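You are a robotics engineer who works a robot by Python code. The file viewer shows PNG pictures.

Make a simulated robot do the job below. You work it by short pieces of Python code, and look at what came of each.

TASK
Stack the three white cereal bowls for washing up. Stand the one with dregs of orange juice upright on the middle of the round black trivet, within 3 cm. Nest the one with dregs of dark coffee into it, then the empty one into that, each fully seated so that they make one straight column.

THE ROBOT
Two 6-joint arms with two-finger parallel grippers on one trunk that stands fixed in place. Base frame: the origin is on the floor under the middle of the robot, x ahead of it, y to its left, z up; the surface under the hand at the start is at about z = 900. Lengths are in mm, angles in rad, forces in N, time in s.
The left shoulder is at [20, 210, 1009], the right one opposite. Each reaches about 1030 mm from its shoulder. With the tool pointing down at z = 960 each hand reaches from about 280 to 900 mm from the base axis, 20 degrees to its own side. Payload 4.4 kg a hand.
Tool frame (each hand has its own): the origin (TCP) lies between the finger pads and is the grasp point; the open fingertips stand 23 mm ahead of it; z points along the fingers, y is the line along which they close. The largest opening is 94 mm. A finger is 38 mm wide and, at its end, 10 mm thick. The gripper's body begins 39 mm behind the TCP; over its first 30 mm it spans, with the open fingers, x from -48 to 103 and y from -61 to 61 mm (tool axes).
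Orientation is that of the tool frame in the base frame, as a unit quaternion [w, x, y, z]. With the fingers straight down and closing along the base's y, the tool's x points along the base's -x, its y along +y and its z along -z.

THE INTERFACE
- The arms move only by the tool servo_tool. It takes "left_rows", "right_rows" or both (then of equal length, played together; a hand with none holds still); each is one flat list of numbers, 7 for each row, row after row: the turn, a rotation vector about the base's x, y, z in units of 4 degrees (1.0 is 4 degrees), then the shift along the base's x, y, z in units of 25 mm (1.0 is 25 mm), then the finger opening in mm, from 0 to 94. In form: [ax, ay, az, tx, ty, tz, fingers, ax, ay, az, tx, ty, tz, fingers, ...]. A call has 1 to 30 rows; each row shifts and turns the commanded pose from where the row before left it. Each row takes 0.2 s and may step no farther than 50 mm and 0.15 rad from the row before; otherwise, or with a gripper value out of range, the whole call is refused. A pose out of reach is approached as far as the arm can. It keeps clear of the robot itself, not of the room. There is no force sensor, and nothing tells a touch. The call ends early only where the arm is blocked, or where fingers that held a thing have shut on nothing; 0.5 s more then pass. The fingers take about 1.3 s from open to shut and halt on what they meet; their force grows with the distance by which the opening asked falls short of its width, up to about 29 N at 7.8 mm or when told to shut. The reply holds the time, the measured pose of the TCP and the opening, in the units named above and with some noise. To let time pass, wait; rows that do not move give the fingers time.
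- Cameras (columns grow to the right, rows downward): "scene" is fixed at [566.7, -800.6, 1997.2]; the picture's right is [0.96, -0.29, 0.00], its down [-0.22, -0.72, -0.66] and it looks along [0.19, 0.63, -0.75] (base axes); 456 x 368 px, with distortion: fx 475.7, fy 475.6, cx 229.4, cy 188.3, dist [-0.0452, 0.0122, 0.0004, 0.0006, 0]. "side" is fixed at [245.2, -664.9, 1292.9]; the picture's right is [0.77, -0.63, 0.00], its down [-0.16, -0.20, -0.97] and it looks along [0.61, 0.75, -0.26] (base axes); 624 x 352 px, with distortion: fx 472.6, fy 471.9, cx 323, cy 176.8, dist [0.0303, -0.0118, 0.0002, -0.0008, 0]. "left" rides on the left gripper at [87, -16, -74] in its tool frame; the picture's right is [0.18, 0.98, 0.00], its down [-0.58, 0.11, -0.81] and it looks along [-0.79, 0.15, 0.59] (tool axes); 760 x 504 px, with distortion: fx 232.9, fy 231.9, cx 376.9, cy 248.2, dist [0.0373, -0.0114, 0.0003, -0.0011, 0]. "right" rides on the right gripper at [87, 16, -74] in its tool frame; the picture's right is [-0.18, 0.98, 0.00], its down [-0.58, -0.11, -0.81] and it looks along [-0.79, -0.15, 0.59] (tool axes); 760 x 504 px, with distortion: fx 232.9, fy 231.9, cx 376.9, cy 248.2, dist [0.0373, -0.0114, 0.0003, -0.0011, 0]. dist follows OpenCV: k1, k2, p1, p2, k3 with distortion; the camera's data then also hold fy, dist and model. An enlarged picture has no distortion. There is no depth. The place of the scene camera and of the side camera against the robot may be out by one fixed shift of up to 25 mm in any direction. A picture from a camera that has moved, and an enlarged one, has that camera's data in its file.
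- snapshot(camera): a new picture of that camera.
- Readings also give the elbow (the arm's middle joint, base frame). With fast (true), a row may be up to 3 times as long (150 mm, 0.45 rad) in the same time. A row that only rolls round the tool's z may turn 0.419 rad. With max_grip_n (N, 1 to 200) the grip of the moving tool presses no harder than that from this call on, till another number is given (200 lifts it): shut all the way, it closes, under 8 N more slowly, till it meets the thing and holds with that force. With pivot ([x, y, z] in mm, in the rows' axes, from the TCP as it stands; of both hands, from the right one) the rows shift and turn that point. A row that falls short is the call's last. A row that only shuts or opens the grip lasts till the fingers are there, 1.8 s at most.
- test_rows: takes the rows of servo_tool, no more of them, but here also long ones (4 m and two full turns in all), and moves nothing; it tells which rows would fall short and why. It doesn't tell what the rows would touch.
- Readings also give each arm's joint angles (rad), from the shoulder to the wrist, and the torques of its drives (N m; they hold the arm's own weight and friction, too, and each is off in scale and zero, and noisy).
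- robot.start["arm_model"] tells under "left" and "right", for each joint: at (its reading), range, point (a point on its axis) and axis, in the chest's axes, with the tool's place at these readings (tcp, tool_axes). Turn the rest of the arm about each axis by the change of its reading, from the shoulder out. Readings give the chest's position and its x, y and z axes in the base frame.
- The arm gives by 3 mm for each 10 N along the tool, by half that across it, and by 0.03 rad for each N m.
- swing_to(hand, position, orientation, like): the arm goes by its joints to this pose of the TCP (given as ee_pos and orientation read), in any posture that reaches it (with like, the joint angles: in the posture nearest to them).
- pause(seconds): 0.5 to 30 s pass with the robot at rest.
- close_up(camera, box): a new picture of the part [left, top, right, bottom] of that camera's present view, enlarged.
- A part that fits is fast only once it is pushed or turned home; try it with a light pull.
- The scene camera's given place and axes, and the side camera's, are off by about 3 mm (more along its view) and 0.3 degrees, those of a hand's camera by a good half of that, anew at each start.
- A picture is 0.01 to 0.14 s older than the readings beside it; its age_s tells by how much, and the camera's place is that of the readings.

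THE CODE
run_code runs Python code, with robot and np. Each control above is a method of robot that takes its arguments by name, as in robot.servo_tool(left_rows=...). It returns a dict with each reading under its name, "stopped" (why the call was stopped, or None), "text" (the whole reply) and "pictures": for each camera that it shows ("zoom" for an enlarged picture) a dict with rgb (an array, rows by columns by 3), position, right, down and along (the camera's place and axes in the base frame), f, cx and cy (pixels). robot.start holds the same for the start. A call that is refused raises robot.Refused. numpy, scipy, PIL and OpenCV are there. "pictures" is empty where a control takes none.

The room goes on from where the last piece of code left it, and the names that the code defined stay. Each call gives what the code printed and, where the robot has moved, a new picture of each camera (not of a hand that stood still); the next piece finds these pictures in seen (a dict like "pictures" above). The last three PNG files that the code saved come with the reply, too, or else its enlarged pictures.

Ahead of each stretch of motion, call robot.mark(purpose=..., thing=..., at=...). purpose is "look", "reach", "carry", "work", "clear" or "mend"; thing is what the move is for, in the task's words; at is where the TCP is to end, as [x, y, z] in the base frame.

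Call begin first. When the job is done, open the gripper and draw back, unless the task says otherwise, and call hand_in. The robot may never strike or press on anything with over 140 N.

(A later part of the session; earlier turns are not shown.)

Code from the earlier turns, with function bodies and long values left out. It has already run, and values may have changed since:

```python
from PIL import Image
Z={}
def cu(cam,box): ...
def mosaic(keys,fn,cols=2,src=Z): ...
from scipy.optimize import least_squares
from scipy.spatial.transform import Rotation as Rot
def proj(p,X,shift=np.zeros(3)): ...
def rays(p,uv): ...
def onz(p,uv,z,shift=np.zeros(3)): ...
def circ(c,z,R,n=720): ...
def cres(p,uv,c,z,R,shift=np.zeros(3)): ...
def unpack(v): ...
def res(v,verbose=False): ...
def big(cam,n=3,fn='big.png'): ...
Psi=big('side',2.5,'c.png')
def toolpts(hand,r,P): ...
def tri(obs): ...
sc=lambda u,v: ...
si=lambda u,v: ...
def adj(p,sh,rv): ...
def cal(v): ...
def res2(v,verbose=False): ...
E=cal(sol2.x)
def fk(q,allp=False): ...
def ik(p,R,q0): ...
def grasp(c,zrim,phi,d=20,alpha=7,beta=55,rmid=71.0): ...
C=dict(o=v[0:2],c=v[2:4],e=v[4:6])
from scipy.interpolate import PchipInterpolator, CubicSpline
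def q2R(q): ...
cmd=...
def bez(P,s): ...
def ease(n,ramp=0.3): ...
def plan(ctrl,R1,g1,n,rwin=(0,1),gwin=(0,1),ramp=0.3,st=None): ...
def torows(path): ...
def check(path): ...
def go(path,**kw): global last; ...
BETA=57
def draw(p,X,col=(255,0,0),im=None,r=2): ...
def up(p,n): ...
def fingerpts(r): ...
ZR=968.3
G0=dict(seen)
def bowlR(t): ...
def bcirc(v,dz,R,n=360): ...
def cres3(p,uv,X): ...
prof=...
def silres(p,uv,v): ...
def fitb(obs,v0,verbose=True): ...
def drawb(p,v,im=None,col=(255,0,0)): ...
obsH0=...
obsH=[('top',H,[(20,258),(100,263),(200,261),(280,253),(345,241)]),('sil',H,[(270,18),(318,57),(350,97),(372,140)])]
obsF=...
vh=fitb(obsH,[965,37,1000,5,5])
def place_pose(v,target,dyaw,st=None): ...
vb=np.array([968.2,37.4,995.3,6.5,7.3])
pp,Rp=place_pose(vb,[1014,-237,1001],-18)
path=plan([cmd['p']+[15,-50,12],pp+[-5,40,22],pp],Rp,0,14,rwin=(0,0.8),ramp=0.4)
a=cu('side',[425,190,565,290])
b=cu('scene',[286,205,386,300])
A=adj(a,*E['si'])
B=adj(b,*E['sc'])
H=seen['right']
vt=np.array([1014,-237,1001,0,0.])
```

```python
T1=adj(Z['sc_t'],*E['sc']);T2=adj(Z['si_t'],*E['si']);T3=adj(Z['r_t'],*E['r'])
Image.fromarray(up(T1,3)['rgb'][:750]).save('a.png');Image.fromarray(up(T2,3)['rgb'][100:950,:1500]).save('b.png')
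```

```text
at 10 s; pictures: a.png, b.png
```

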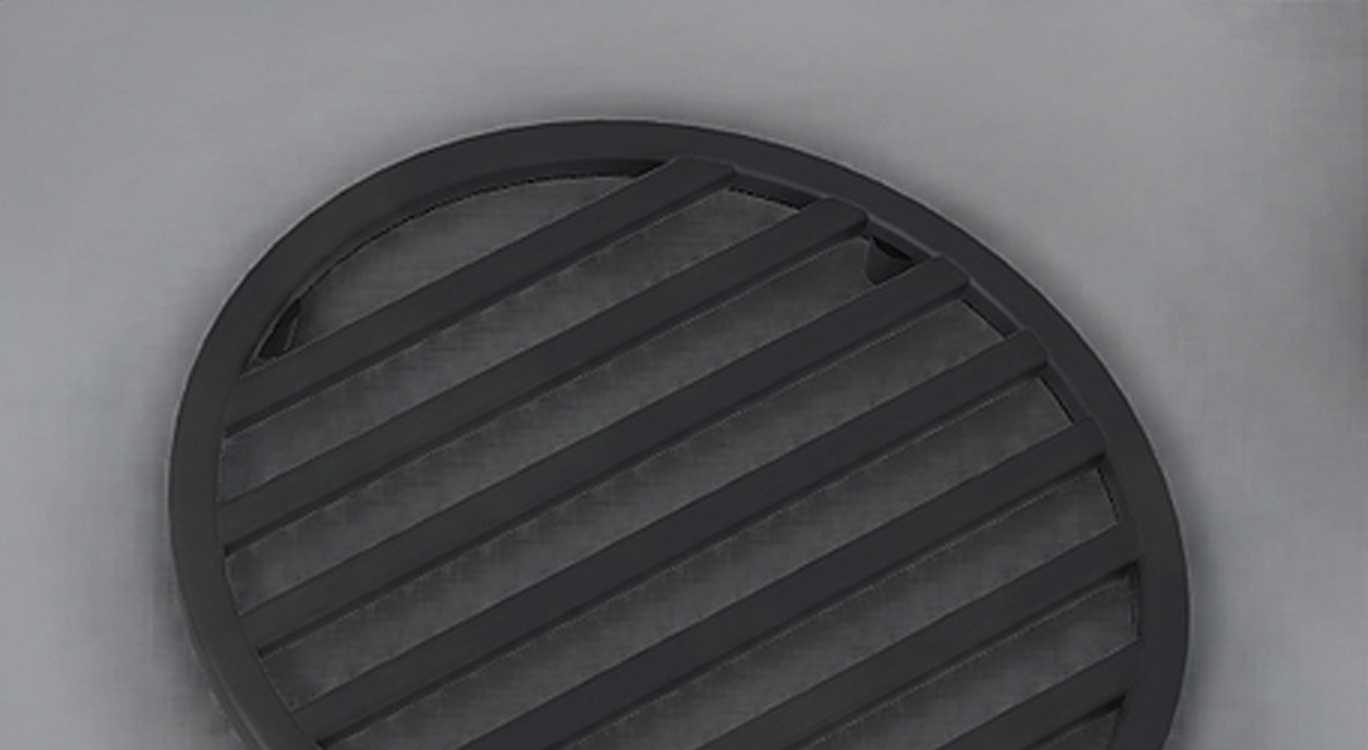

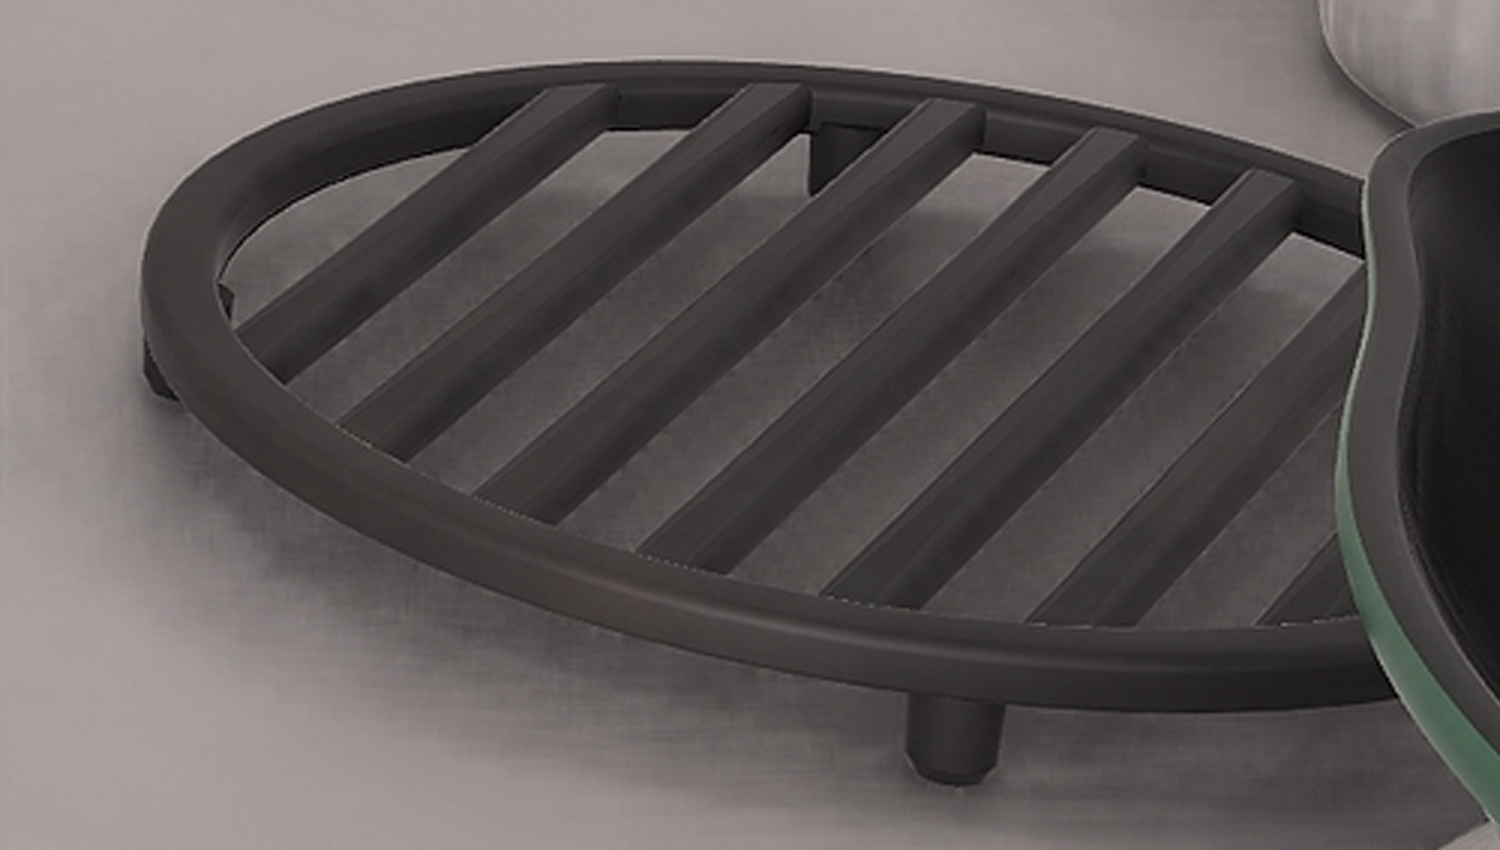

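```python
U1=up(T1,3);U2=up(T2,3);z3=np.zeros(3)
for u1,u2 in[((702,160),(580,184)),((842,203),(772,183)),((948,265),(948,199)),((1032,340),(1112,229)),((1097,430),(1272,273))]:
    print(tri([(U1,u1,z3),(U2,u2,z3)]).round(1))
v=fitb([('rim',A,[(300,13),(380,20),(450,41),(492,76),(450,97),(370,100),(280,88),(220,68)]),('foot',A,[(262,178),(300,194),(350,199),(385,192)]),('rim',B,[(215,53),(280,68),(330,110),(348,165),(325,218),(250,243),(180,228),(135,195),(114,150)])],vt)
```

```text
[1054.7 -166.1  916. ]
[1075.4 -181.9  915.6]
[1087.7 -200.1  915.8]
[1095.  -219.3  915.7]
[1097.4 -240.1  915.5]
[1014.7 -237.4 1001.2   -0.1    0.7] res [ 0.1 -0.7  0.4 -0.4  0.1  0.3  0.3  0.7 -0.9 -0.9 -0.4 -0.2  0.1 -0.7 -0.6 -0.2 -0.4  1.2  0.  -1.3 -0.6]
at 10 s; pictures: none, as the robot has not moved
```

```python
pp,Rp=place_pose(np.array([1014.7,-237.4,1001.2,0,0.4]),[1015,-237.2,983.2],0)
robot.mark(purpose='carry',thing='bowl with dregs of orange juice',at=[round(float(x),1) for x in pp])
go(plan([pp],Rp,0,5,ramp=0.5));
a=cu('side',[425,190,565,290]);b=cu('scene',[286,205,386,300])
A=adj(a,*E['si']);B=adj(b,*E['sc']);H=seen['right']
vt=np.array([1015,-237.2,984,0,0.])
mosaic([0,1,2,3],'a.png',src=[A,B,drawb(A,vt),drawb(B,vt)])
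```

```text
stopped None t 11.9 pos [978.9, -173.7, 994.0] cmd [ 978.4 -172.6  992.8] rot err deg [-0.28 -0.33  0.1 ] grip 6.7 q [-0.105, 1.166, 0.0, 0.705, 0.01, 0.314, -0.775] tau [-13.72, -38.0, -1.0, -12.93, -0.96, -0.51, 0.37]
at 12 s; pictures: scene, right, side, a.png
```

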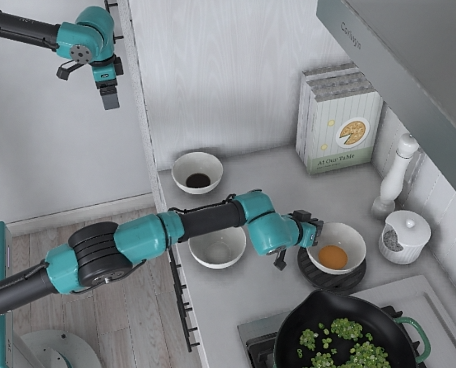

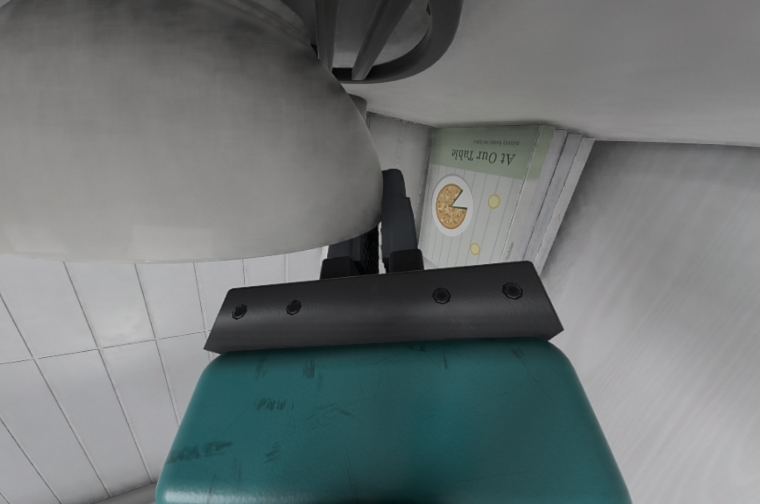

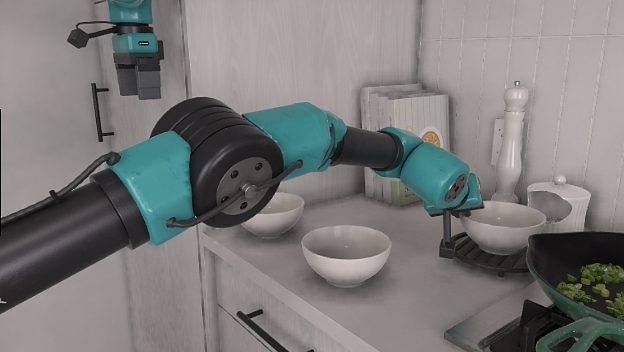

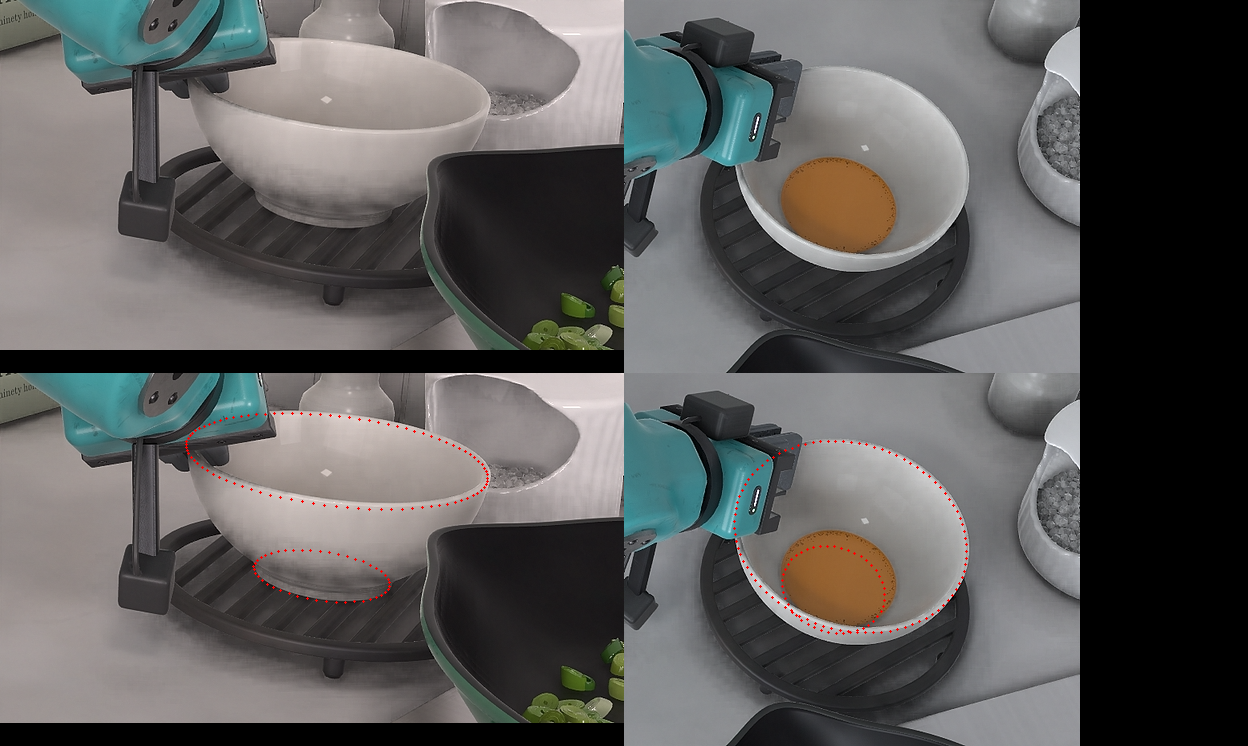

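```python
pg,Rg=grasp(C['c']+[0,1],ZR,168,d=20.5,alpha=13,beta=BETA,rmid=70.8)
pre=pg+[-3,0,42]
p_open=[dict(p=cmd['p'].copy(),R=cmd['R'],g=36.)]
# one flowing path: straight up out of the bowl, then over to the coffee bowl
p_all=plan([cmd['p']+[-3,5,110],cmd['p']+[-40,40,90],pre+[40,-50,70],pre+[0,0,50],pre],Rg,44,19,rwin=(0.09,0.85),gwin=(0.1,0.4),st=p_open[-1])
check(p_open+p_all)
print(onz(adj(Psi,*E['si']),(np.array([(510,583),(830,505)])-.75)/2.5,899).round())
```

```text
[ 978. -173.  993.] 36 step 0 0.0 [-0.1   1.17  0.    0.69  0.02  0.33 -0.78] 0.0 cam [ 881. -228.  940.]
[ 978. -172.  998.] 36 step 5 0.0 [-0.11  1.17  0.    0.69  0.01  0.33 -0.77] 0.0 cam [ 881. -228.  944.]
[ 977. -171. 1011.] 36 step 14 0.0 [-0.11  1.16  0.    0.69 -0.01  0.35 -0.75] 0.0 cam [ 880. -226.  958.]
[ 974. -167. 1032.] 36 step 22 0.0 [-0.13  1.13  0.    0.71 -0.04  0.36 -0.71] 0.0 cam [ 876. -222.  979.]
[ 962. -154. 1055.] 37 step 28 0.05 [-0.14  1.08  0.    0.74  0.03  0.39 -0.79] 0.0 cam [ 867. -214. 1002.]
[ 941. -133. 1069.] 39 step 32 0.07 [-0.17  1.02  0.    0.82  0.13  0.4  -0.9 ] 0.0 cam [ 851. -200. 1016.]
[ 918. -109. 1076.] 40 step 34 0.07 [-0.19  0.97  0.    0.91  0.23  0.4  -1.01] 0.0 cam [ 832. -182. 1023.]
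[ 894.  -84. 1079.] 42 step 35 0.07 [-0.21  0.93  0.    0.98  0.33  0.41 -1.13] 0.0 cam [ 814. -163. 1027.]
[ 870.  -59. 1081.] 44 step 35 0.07 [-0.23  0.9   0.    1.05  0.42  0.43 -1.24] 0.0 cam [ 796. -143. 1029.]
[ 846.  -34. 1081.] 44 step 35 0.07 [-0.25  0.87  0.    1.1   0.51  0.45 -1.34] 0.0 cam [ 778. -124. 1029.]
[ 823.   -9. 1080.] 44 step 35 0.07 [-0.28  0.85  0.    1.15  0.58  0.47 -1.43] 0.0 cam [ 761. -103. 1028.]
[ 799.   16. 1079.] 44 step 35 0.07 [-0.3   0.83  0.    1.2   0.64  0.49 -1.51] 0.0 cam [ 744.  -82. 1027.]
[ 776.   41. 1076.] 44 step 35 0.07 [-0.33  0.82  0.    1.24  0.7   0.52 -1.58] 0.0 cam [ 727.  -61. 1024.]
[ 752.   66. 1073.] 44 step 35 0.07 [-0.35  0.82  0.    1.27  0.75  0.54 -1.65] 0.0 cam [ 711.  -39. 1021.]
[ 729.   91. 1068.] 44 step 34 0.07 [-0.38  0.82  0.    1.3   0.79  0.57 -1.71] 0.0 cam [ 696.  -16. 1016.]
[ 707.  115. 1061.] 44 step 33 0.05 [-0.41  0.82  0.    1.34  0.83  0.58 -1.76] 0.0 cam [ 680.    6. 1008.]
[ 690.  134. 1050.] 44 step 28 0.0 [-0.43  0.82  0.    1.38  0.88  0.53 -1.8 ] 0.0 cam [662.  26. 998.]
[ 679.  147. 1036.] 44 step 22 0.0 [-0.45  0.84  0.    1.41  0.93  0.5  -1.85] 0.0 cam [651.  38. 984.]
[ 676.  150. 1023.] 44 step 14 0.0 [-0.44  0.85  0.    1.42  0.97  0.48 -1.9 ] 0.0 cam [649.  41. 971.]
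[ 676.  150. 1018.] 44 step 5 0.0 [-0.44  0.86  0.    1.42  0.98  0.48 -1.91] 0.0 cam [648.  41. 966.]
every row is in reach
[[641. 220. 899.]
 [987. 209. 899.]]
at 12 s; pictures: scene, side
```

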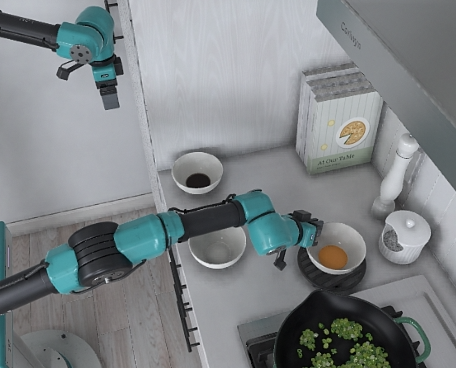

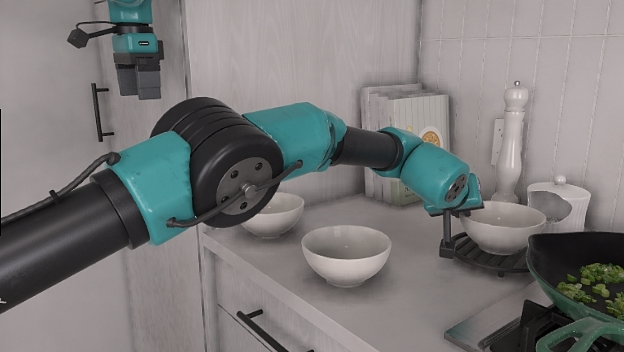

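```python
L=lambda p:[round(float(x),1) for x in p]
upp=cmd['p']+[-2,3,38]
robot.mark(purpose='clear',thing='bowl with dregs of orange juice',at=L(upp))
r1=go(p_open+plan([upp],cmd['R'],40,3,ramp=0.4,st=p_open[-1]))
Ht1=robot.snapshot(camera='right')['pictures']['right']
robot.mark(purpose='reach',thing='bowl with dregs of dark coffee',at=L(pg))
path=plan([cmd['p']+[-50,55,45],pre+[60,-70,65],pre+[5,-5,45],pre],Rg,44,15,rwin=(0,0.88),gwin=(0,0.4))
print([(w['p']+w['R']@[113,16,-80]).round().tolist() for w in path])
assert all((c[2]>990 or (np.linalg.norm(c[:2]-C['e'])>110 and np.linalg.norm(c[:2]-C['c'])>110)) for c in [w['p']+w['R']@[113,16,-80] for w in path])
go(path);
a=cu('side',[440,190,560,280]);b=cu('scene',[290,210,380,295])
A=adj(a,*E['si']);B=adj(b,*E['sc']);H=seen['right']
mosaic([0,1,2,3],'a.png',src=[A,B,drawb(A,vt),drawb(B,vt)])
H1=up(H,2);im=draw(H1,circ(C['c'],969,72.3,120),r=1);im=draw(H1,fingerpts(last),(0,255,0),im)
H2=up(Ht1,2);im2=draw(H2,circ(vt[:2],986,72.3,120),r=1)
Image.fromarray(np.r_[im[:500,:1100],im2[:500,:1100]]).save('b.png')
```

```text
stopped None t 13.6 pos [977.0, -168.1, 1029.2] cmd [ 976.4 -169.6 1030.8] rot err deg [-0.23  0.09 -0.01] grip 40.6 q [-0.124, 1.138, 0.0, 0.686, -0.037, 0.37, -0.716] tau [-13.57, -37.72, -0.85, -13.4, -0.91, -0.77, 0.4]
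[[862.0, -231.0, 980.0], [852.0, -222.0, 987.0], [837.0, -207.0, 996.0], [818.0, -188.0, 1003.0], [798.0, -168.0, 1009.0], [778.0, -146.0, 1013.0], [759.0, -124.0, 1015.0], [740.0, -101.0, 1016.0], [722.0, -78.0, 1016.0], [704.0, -53.0, 1013.0], [687.0, -28.0, 1009.0], [672.0, -5.0, 1000.0], [654.0, 15.0, 986.0], [647.0, 24.0, 971.0], [645.0, 25.0, 965.0]]
stopped None t 16.8 pos [675.3, 151.2, 1017.3] cmd [ 676.   150.3 1018.1] rot err deg [-0.02 -0.18  0.  ] grip 43.5 q [-0.44, 0.855, 0.0, 1.424, 0.988, 0.482, -1.922] tau [-10.58, -29.48, -0.93, -11.42, 0.31, 0.17, 0.41]
at 17 s; pictures: scene, right, side, a.png, b.png
```

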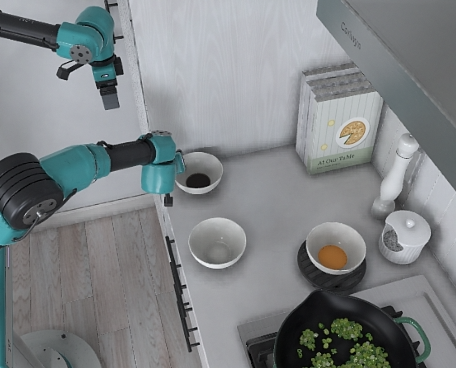

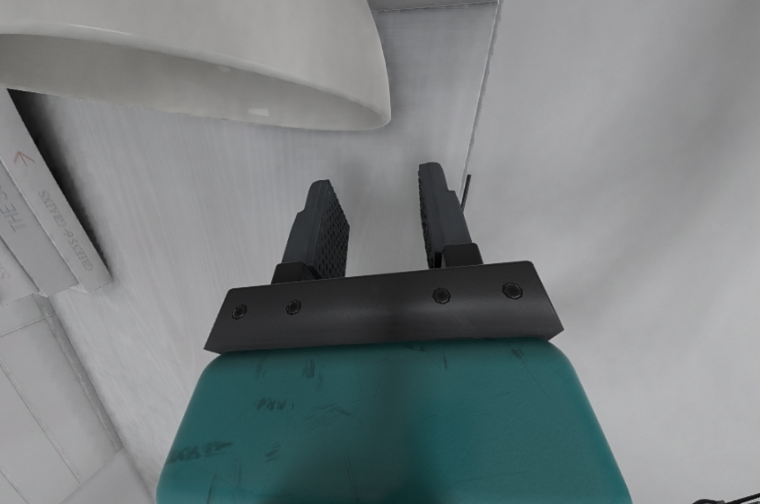

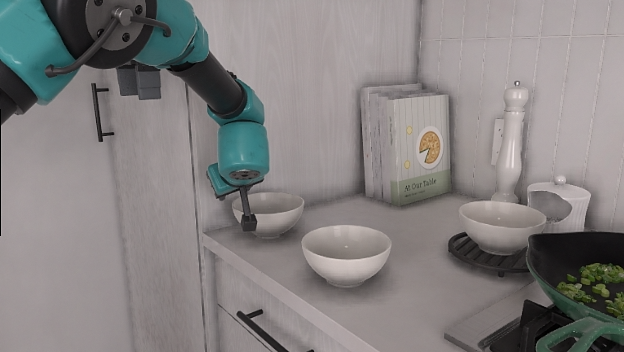

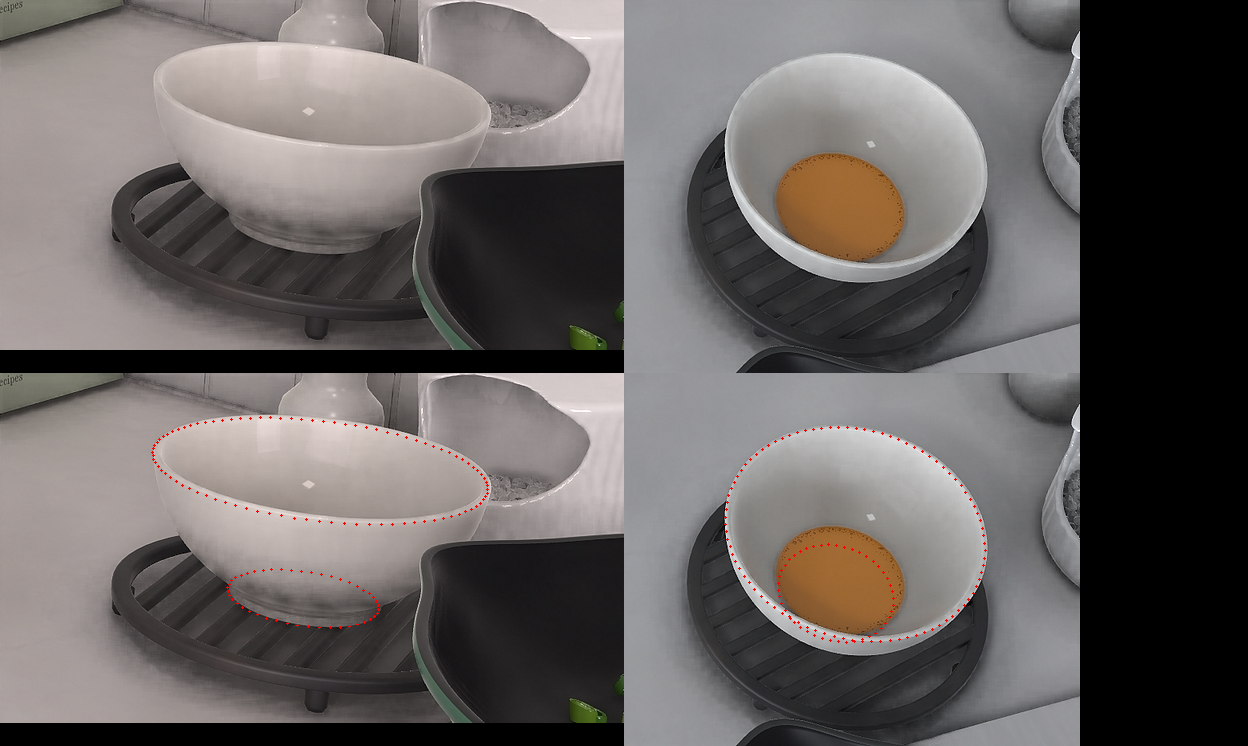

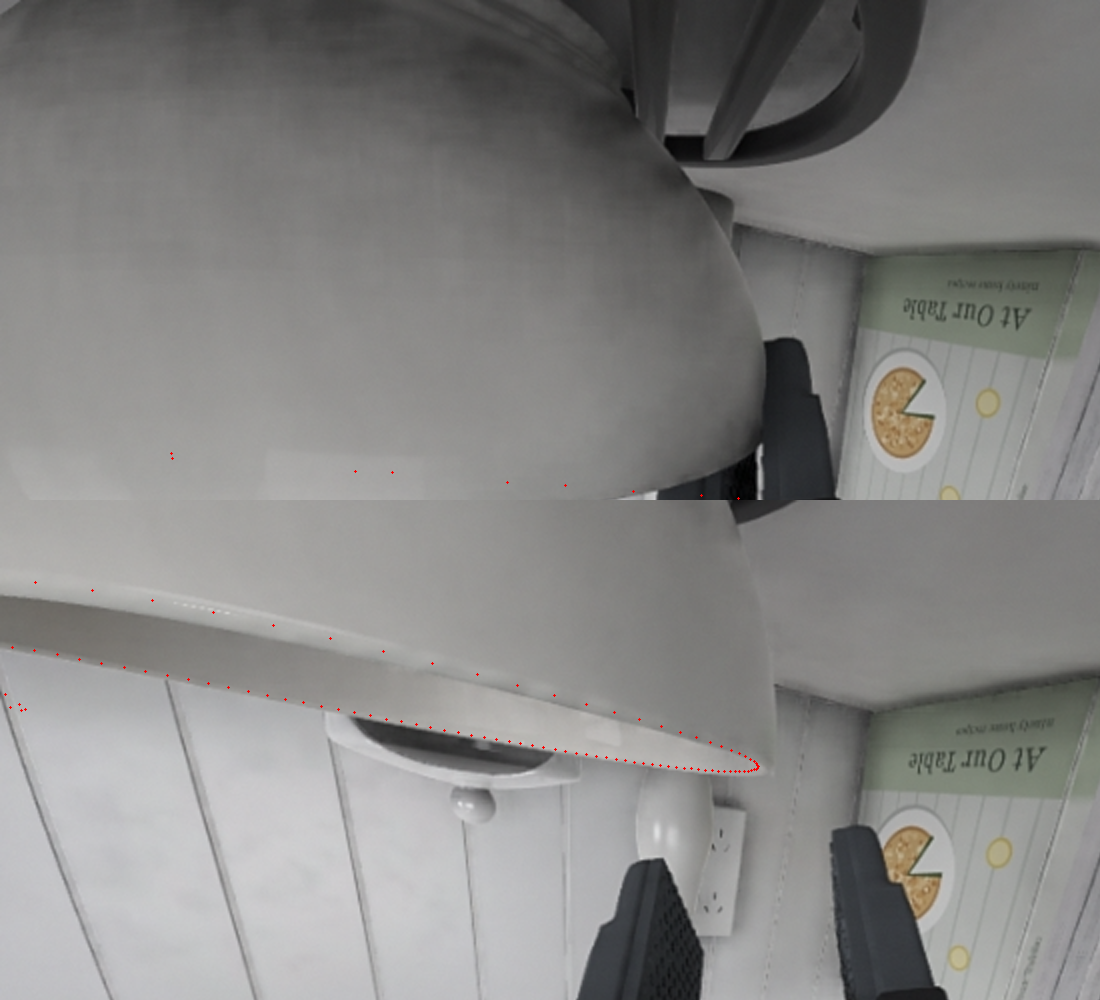

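```python
v1=fitb([('rim',A,[(154,80),(185,52),(270,42),(370,54),(450,78),(491,115),(450,143),(370,149),(280,139),(200,116)]),('foot',A,[(236,228),(270,245),(330,254),(370,246)]),('rim',B,[(102,140),(125,90),(170,61),(215,53),(280,68),(335,108),(363,175),(335,238),(255,268),(180,252),(125,205)])],vt)
H=seen['right']
uv=[(10,88),(120,105),(250,124),(340,131),(380,128),(20,34),(120,45),(230,67),(320,89),(370,108)]
s=least_squares(lambda v:cres(H,uv,v[:2],v[2],72.3),[*C['c'],969]);print(s.x.round(1),s.fun.round(1),H['position'],cmd['p']+cmd['R']@[87,16,-74])
H1=up(H,2);im=draw(H1,circ(s.x[:2],s.x[2],72.3,120),r=1);im=draw(H1,circ(s.x[:2],s.x[2]-2,74.3,120),(0,0,255),im,r=1);im=draw(H1,fingerpts(last),(0,255,0),im)
Image.fromarray(im[:500,:1100]).save('b.png')
```

```text
[1015.8 -237.9  984.7    0.2    0.3] res [-0.5 -0.2 -0.6  0.1 -0.1 -0.5 -0.1  0.2  0.3  0.3 -0.6 -0.7 -0.6 -0.  -0.7  0.6  0.4 -0.3  0.1 -0.1 -0.3  0.4  0.2 -0.3  0.6]
[745.4 136.1 968.6] [-0.3  0.  -0.2 -0.1  0.3  0.2  0.  -0.  -0.6  0.2] [646.   45.2 981.9] [645.21518086  45.00324371 982.63422037]
at 17 s; pictures: b.png
```

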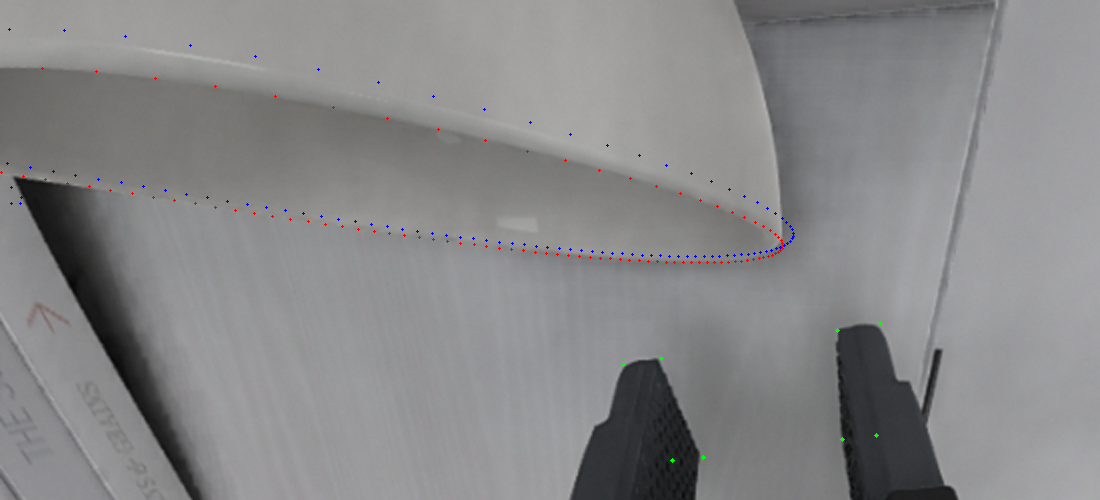

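```python
C['c']=np.array([748.2,135.2])
pg,Rg=grasp(C['c'],ZR,168,d=21,alpha=13,beta=BETA,rmid=71.3)
robot.mark(purpose='reach',thing='bowl with dregs of dark coffee',at=L(pg))
path=plan([pg],Rg,28,5,ramp=0.4)
path.append(dict(path[-1],g=0.))
go(path);
```

```text
stopped None t 18.8 pos [677.7, 150.0, 974.7] cmd [676.9 150.8 975.6] rot err deg [ 0.09 -0.23 -0.1 ] grip 6.2 q [-0.408, 0.909, 0.0, 1.429, 1.091, 0.469, -2.059] tau [-10.71, -30.11, -0.84, -9.89, 0.51, 0.61, 0.44]
at 19 s; pictures: scene, right, side
```

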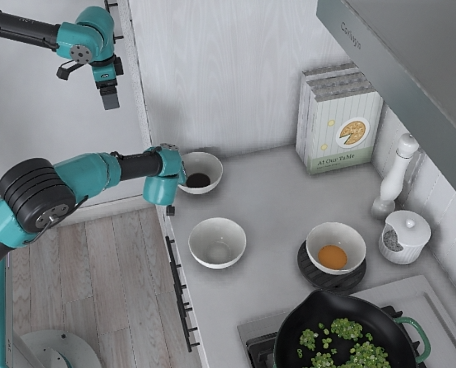

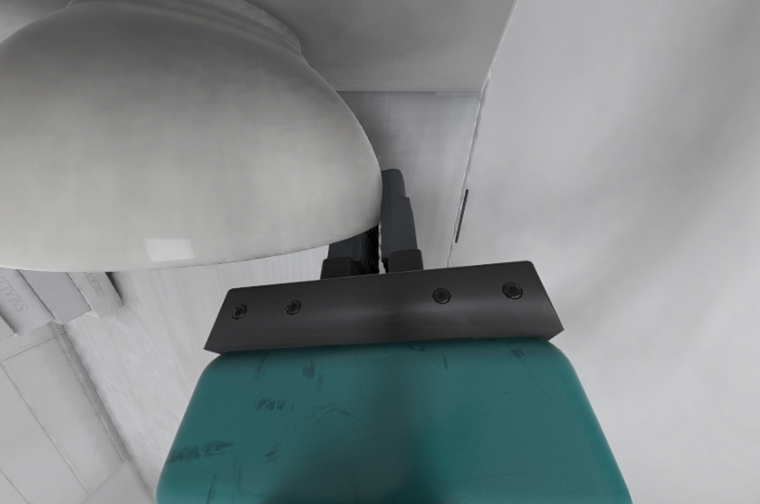

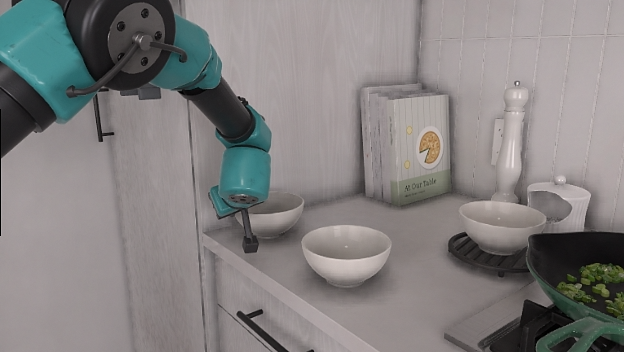

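```python
robot.mark(purpose='carry',thing='bowl with dregs of dark coffee',at=L(pp+[0,0,22]))
path=plan([pg+[0,-2,22],pg+[6,-16,42]],Rg,0,5,ramp=0.5)
go(path);
a=cu('side',[210,160,330,230]);b=cu('scene',[162,134,238,195])
A=adj(a,*E['si']);B=adj(b,*E['sc'])
mosaic([0,1],'a.png',src=[a,b])
```

```text
stopped None t 20.1 pos [683.8, 134.3, 1018.0] cmd [ 682.9  134.8 1017.6] rot err deg [0.09 0.24 0.06] grip 5.7 q [-0.415, 0.85, 0.0, 1.419, 0.97, 0.506, -1.915] tau [-11.0, -31.99, -0.8, -12.75, 0.36, 0.11, 0.24]
at 20 s; pictures: scene, right, side, a.png
```

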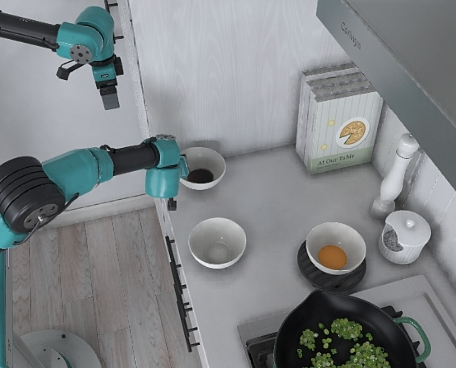

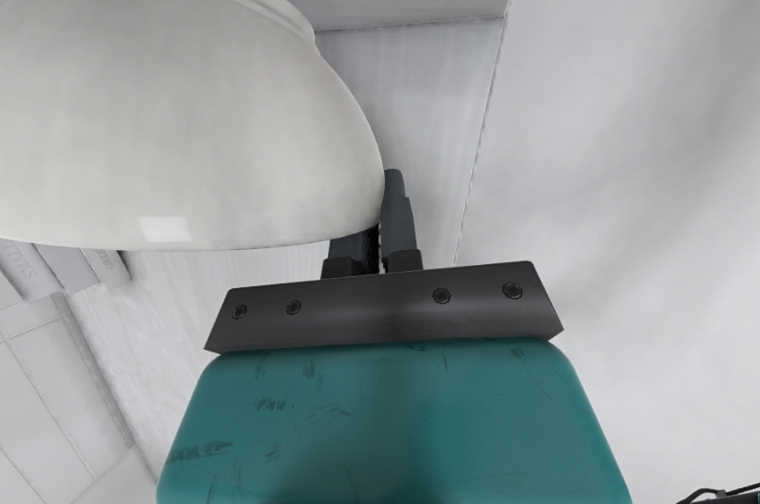

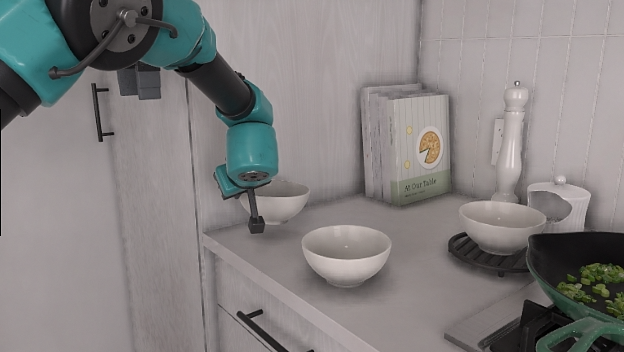

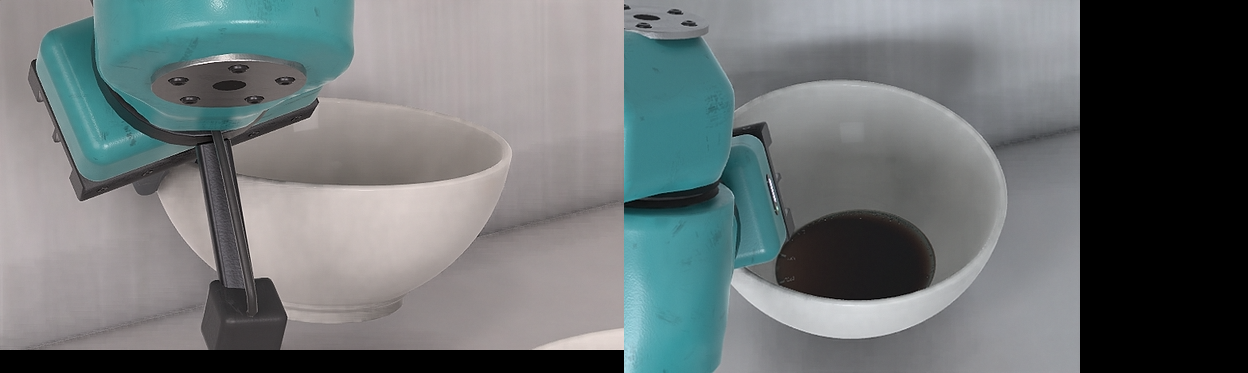

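```python
H=seen['right']
obsF=[('rim',A,[(330,98),(400,105),(470,123),(511,152),(470,178),(400,187),(320,186),(250,180)]),('foot',A,[(300,321),(340,323),(380,318),(400,308)]),('rim',B,[(130,99),(210,80),(290,92),(350,127),(383,192),(360,258),(300,296),(230,304),(160,293),(122,272)])]
obsH=[('top',H,[(20,241),(100,248),(200,251),(280,246),(345,236)]),('sil',H,[(325,60),(350,93),(372,132),(382,160)])]
vb=fitb(obsF,[752,119,1000,1,5]);va=fitb(obsF+obsH,vb)
def inhand(v,r):
    g=r['right_grip_width']/2
    X=toolpts('right',r,[[19,g,23],[19,g+10,23],[19,-g,23]]);Y=(X-v[:3])@bowlR(v[3:5])
    print('finger corners r,z',np.c_[np.hypot(Y[:,0],Y[:,1]),Y[:,2]].round(1).tolist(),'alpha',np.degrees(np.arcsin(-(q2R(r['right_orientation'])[:,1]@bowlR(v[3:5])[:,2]))).round(1))
inhand(vb,last);inhand(va,last)
pp2,Rp2=place_pose(vb,[v1[0],v1[1],1058],-46)
path=plan([cmd['p']+[45,-25,65],pp2+[-110,140,45],pp2+[-12,16,28],pp2],Rp2,0,20,rwin=(0,0.95),ramp=0.35)
check(path)
for w in path:
    D=w['R']@cmd['R'].T;c=w['p']+D@(vb[:3]-cmd['p']);print(c.round(),'d to e',np.linalg.norm(c[:2]-C['e']).round(),'d to stack',np.linalg.norm(c[:2]-v1[:2]).round(),'foot',(c[2]-68.3).round())
```

```text
[ 756.1  120.2 1001.     1.2    5.3] res [-0.  -0.2  0.3 -0.   0.7  0.8  0.8 -0.1 -0.8 -0.8 -0.8 -0.4 -1.3 -0.4 -0.2 -0.3  0.1 -0.4 -0.5  0.5 -0.7 -0.2]
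[ 754.6  119.3 1001.8    1.2    5.6] res [ 0.  -0.3 -0.  -0.7  0.3  0.3  0.2 -0.7 -1.  -1.1 -1.2 -1.1 -0.8 -0.7 -1.1 -1.6 -1.2 -0.9 -0.5  0.8 -0.1  0.6  0.   0.1  0.5  0.6  1.2  0.8  0.8  1.6  2.3]
finger corners r,z [[69.2, -18.0], [78.6, -21.1], [63.8, -16.2]] alpha 18.2
finger corners r,z [[67.9, -19.1], [77.3, -22.2], [62.6, -17.3]] alpha 18.5
[ 685.  134. 1020.] 0 step 3 0.01 [-0.42  0.85  0.    1.42  0.96  0.5  -1.91] 0.0 cam [656.  25. 968.]
[ 691.  130. 1027.] 0 step 10 0.02 [-0.42  0.84  0.    1.41  0.94  0.49 -1.87] 0.0 cam [660.  22. 975.]
[ 701.  122. 1037.] 0 step 16 0.03 [-0.41  0.83  0.    1.39  0.9   0.48 -1.82] 0.0 cam [667.  15. 985.]
[ 715.  111. 1048.] 0 step 21 0.04 [-0.41  0.83  0.    1.37  0.85  0.47 -1.75] 0.0 cam [677.   5. 996.]
[ 732.   95. 1058.] 0 step 25 0.05 [-0.39  0.82  0.    1.34  0.8   0.45 -1.68] 0.0 cam [ 690.   -9. 1007.]
[ 751.   77. 1067.] 0 step 28 0.05 [-0.38  0.82  0.    1.31  0.73  0.44 -1.6 ] 0.0 cam [ 704.  -25. 1016.]
[ 772.   57. 1075.] 0 step 30 0.06 [-0.36  0.82  0.    1.27  0.67  0.43 -1.52] 0.0 cam [ 719.  -43. 1024.]
[ 792.   36. 1081.] 0 step 30 0.06 [-0.34  0.83  0.    1.24  0.6   0.41 -1.44] 0.0 cam [ 734.  -61. 1030.]
[ 813.   14. 1086.] 0 step 30 0.06 [-0.32  0.84  0.    1.2   0.53  0.4  -1.36] 0.0 cam [ 749.  -79. 1035.]
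[ 833.   -8. 1090.] 0 step 30 0.06 [-0.3   0.85  0.    1.15  0.45  0.39 -1.28] 0.0 cam [ 765.  -98. 1039.]
[ 853.  -30. 1092.] 0 step 30 0.06 [-0.28  0.87  0.    1.11  0.38  0.38 -1.19] 0.0 cam [ 780. -116. 1041.]
[ 873.  -52. 1094.] 0 step 30 0.06 [-0.26  0.89  0.    1.06  0.3   0.38 -1.11] 0.0 cam [ 796. -134. 1042.]
[ 893.  -75. 1094.] 0 step 30 0.06 [-0.24  0.92  0.    1.    0.22  0.38 -1.02] 0.0 cam [ 811. -153. 1042.]
[ 912.  -97. 1093.] 0 step 30 0.06 [-0.22  0.95  0.    0.94  0.14  0.38 -0.94] 0.0 cam [ 827. -171. 1041.]
[ 930. -119. 1090.] 0 step 28 0.05 [-0.2   0.98  0.    0.88  0.07  0.39 -0.86] 0.0 cam [ 841. -188. 1038.]
[ 946. -138. 1086.] 0 step 25 0.05 [-0.18  1.02  0.    0.81  0.01  0.4  -0.79] 0.0 cam [ 854. -203. 1034.]
[ 959. -154. 1081.] 0 step 21 0.04 [-0.16  1.06  0.    0.74 -0.04  0.41 -0.74] 0.0 cam [ 865. -215. 1029.]
[ 968. -166. 1075.] 0 step 16 0.01 [-0.14  1.09  0.    0.67 -0.03  0.44 -0.75] 0.0 cam [ 873. -226. 1023.]
[ 973. -172. 1070.] 0 step 10 0.0 [-0.13  1.12  0.    0.62 -0.01  0.46 -0.77] 0.0 cam [ 878. -232. 1018.]
[ 975. -174. 1067.] 0 step 3 0.0 [-0.13  1.12  0.    0.61 -0.01  0.47 -0.78] 0.0 cam [ 880. -234. 1015.]
every row is in reach
[ 758.  119. 1004.] d to e 241.0 d to stack 440.0 foot 935.0
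[ 763.  113. 1011.] d to e 237.0 d to stack 433.0 foot 943.0
[ 773.  104. 1021.] d to e 228.0 d to stack 419.0 foot 953.0
[ 786.   89. 1032.] d to e 217.0 d to stack 400.0 foot 964.0
[ 802.   70. 1043.] d to e 203.0 d to stack 375.0 foot 975.0
[ 820.   48. 1053.] d to e 189.0 d to stack 346.0 foot 984.0
[ 839.   24. 1061.] d to e 177.0 d to stack 316.0 foot 993.0
[ 858.   -1. 1068.] d to e 170.0 d to stack 285.0 foot 999.0
[ 876.  -26. 1073.] d to e 168.0 d to stack 254.0 foot 1005.0
[ 894.  -52. 1077.] d to e 171.0 d to stack 223.0 foot 1009.0
[ 912.  -77. 1080.] d to e 179.0 d to stack 192.0 foot 1012.0
[ 929. -103. 1082.] d to e 192.0 d to stack 161.0 foot 1013.0
[ 946. -128. 1082.] d to e 208.0 d to stack 130.0 foot 1014.0
[ 962. -154. 1082.] d to e 226.0 d to stack 100.0 foot 1013.0
[ 977. -178. 1080.] d to e 246.0 d to stack 71.0 foot 1011.0
[ 990. -200. 1076.] d to e 264.0 d to stack 46.0 foot 1008.0
[1001. -217. 1072.] d to e 280.0 d to stack 25.0 foot 1003.0
[1009. -230. 1066.] d to e 292.0 d to stack 10.0 foot 998.0
[1014. -236. 1061.] d to e 299.0 d to stack 2.0 foot 992.0
[1016. -238. 1058.] d to e 301.0 d to stack 0.0 foot 990.0
at 20 s; pictures: scene, side
```

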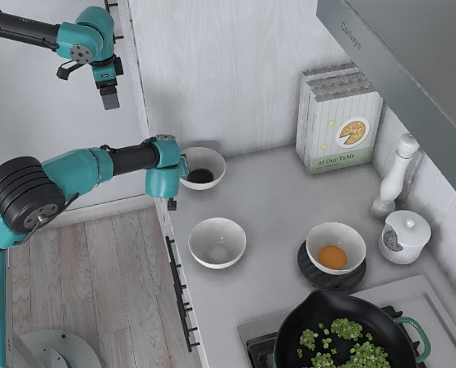

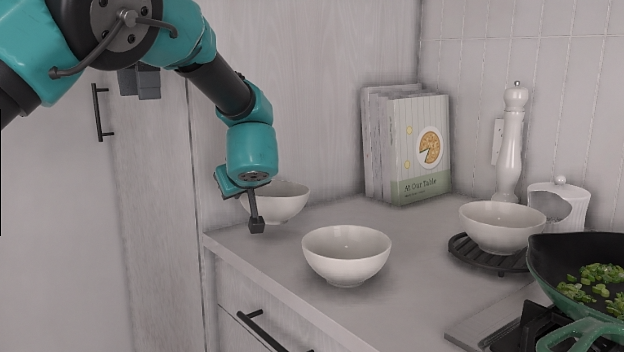

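```python
pp2,Rp2=place_pose(vb,[v1[0],v1[1],1038],-46)
path=plan([cmd['p']+[45,-25,65],pp2+[-100,130,65],pp2+[-4,6,62],pp2],Rp2,0,20,rwin=(0,0.92),ramp=0.35)
for w in path[-9:]:
    D=w['R']@cmd['R'].T;c=w['p']+D@(vb[:3]-cmd['p']);d=np.linalg.norm(c[:2]-v1[:2]);print('d to stack',d.round(),'foot',(c[2]-68.3).round())
    assert d<22 or c[2]-68.3>992
robot.mark(purpose='carry',thing='bowl with dregs of dark coffee',at=L(pp2-[0,0,32]))
go(path);
def stackpics(vs,fn='a.png'):
    global A,B
    A=adj(cu('side',[440,175,560,265]),*E['si']);B=adj(cu('scene',[295,200,380,280]),*E['sc'])
    ia=A['rgb'].copy();ib=B['rgb'].copy()
    for v in vs:
        draw(A,bcirc(np.array(v,float),-1.5,74.2,90),(255,0,0),ia,1);draw(B,bcirc(np.array(v,float),-1.5,74.2,90),(255,0,0),ib,1)
    mosaic([0,1,2,3],fn,src=[A,B,ia,ib])
stackpics([v1,[v1[0],v1[1],1038,0,0]])
```

```text
d to stack 152.0 foot 1016.0
d to stack 120.0 foot 1016.0
d to stack 89.0 foot 1015.0
d to stack 60.0 foot 1011.0
d to stack 35.0 foot 1004.0
d to stack 16.0 foot 994.0
d to stack 4.0 foot 983.0
d to stack 1.0 foot 973.0
d to stack 0.0 foot 970.0
stopped None t 24.5 pos [974.2, -174.7, 1046.3] cmd [ 974.8 -174.1 1047.5] rot err deg [ 0.29 -0.3   0.06] grip 5.7 q [-0.12, 1.122, 0.0, 0.658, 0.026, 0.417, -0.815] tau [-14.73, -40.64, -1.0, -15.23, -1.26, -1.35, 0.2]
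at 25 s; pictures: scene, right, side, a.png
```

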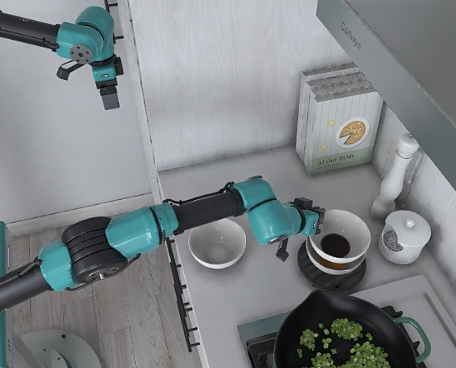

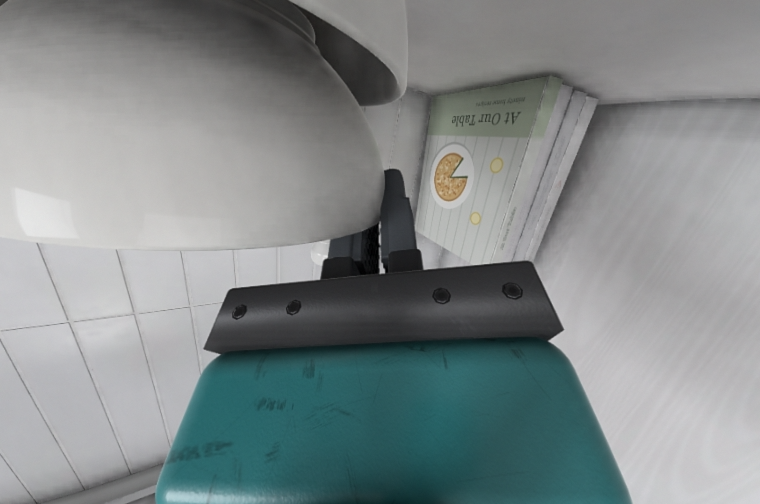

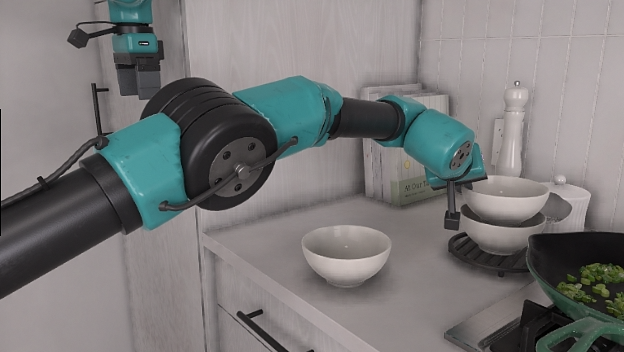

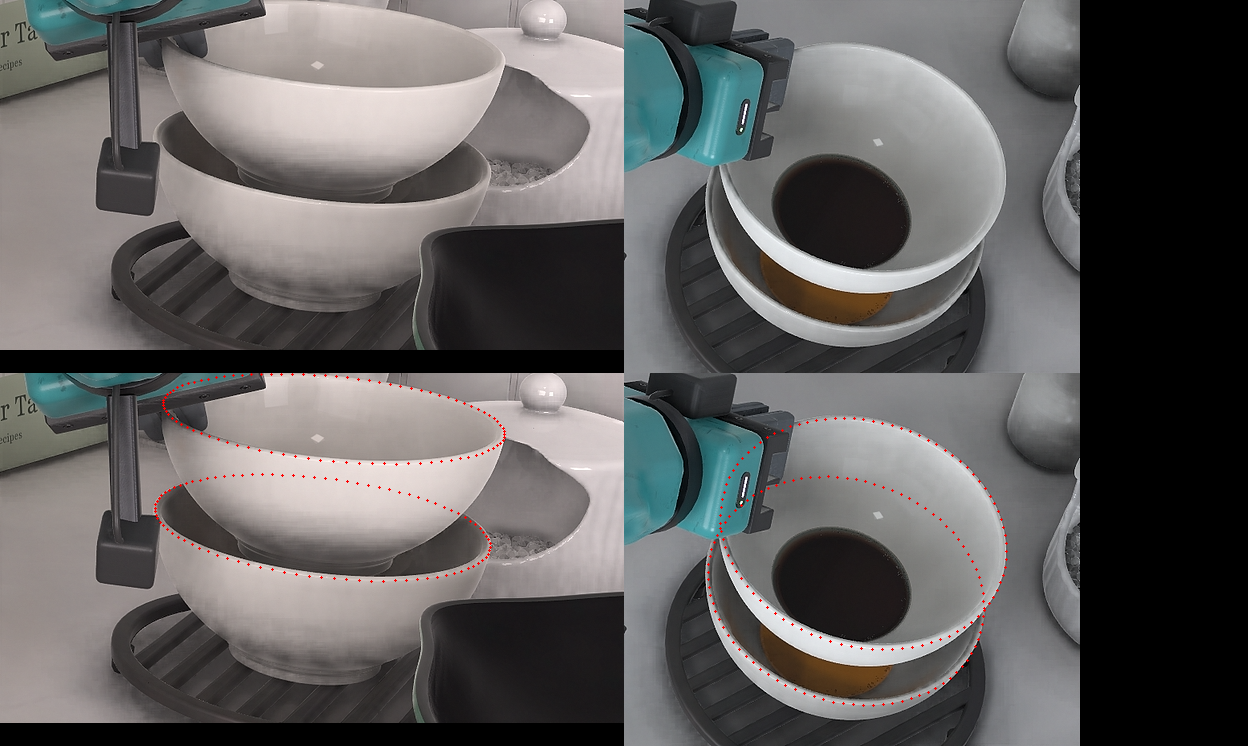

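```python
v2=fitb([('rim',A,[(320,1),(400,9),(470,29),(504,60),(460,86),(380,90),(290,81),(220,64),(172,42)]),('rim',B,[(170,48),(220,44),(290,60),(350,103),(382,175),(352,240),(270,274),(190,262),(130,218),(100,168)])],[v1[0],v1[1],1038,0,0])
pp2,Rp2=place_pose(v2*[1,1,1,.7,.7],[v1[0],v1[1],v1[2]+21.5],0)
print(pp2-cmd['p'])
robot.mark(purpose='carry',thing='bowl with dregs of dark coffee',at=L(pp2))
go(plan([pp2+[0,0,15],pp2],Rp2,0,7,rwin=(0,.6),ramp=0.5));
stackpics([v1,[v1[0],v1[1],v1[2]+22,0,0]])
Image.fromarray(cu('right',[310,125,480,238])['rgb']).save('b.png')
```

```text
[1015.4 -237.7 1039.1    0.4    0. ] res [ 0.7 -0.8 -0.9 -0.2 -0.9 -0.5 -0.2  0.3  0.2 -1.1  0.5  0.8  0.7 -0.2  1.2  0.6 -0.4  0.9  0.4]
[  0.38778039  -0.17129059 -33.16979328]
stopped None t 26.1 pos [974.0, -174.0, 1018.6] cmd [ 975.2 -174.3 1014.3] rot err deg [ 0.01 -0.46  0.16] grip 5.7 q [-0.11, 1.138, 0.0, 0.693, 0.044, 0.363, -0.846] tau [-9.92, -33.3, -0.79, -10.71, -1.13, 0.03, 0.28]
at 26 s; pictures: scene, right, side, a.png, b.png
```

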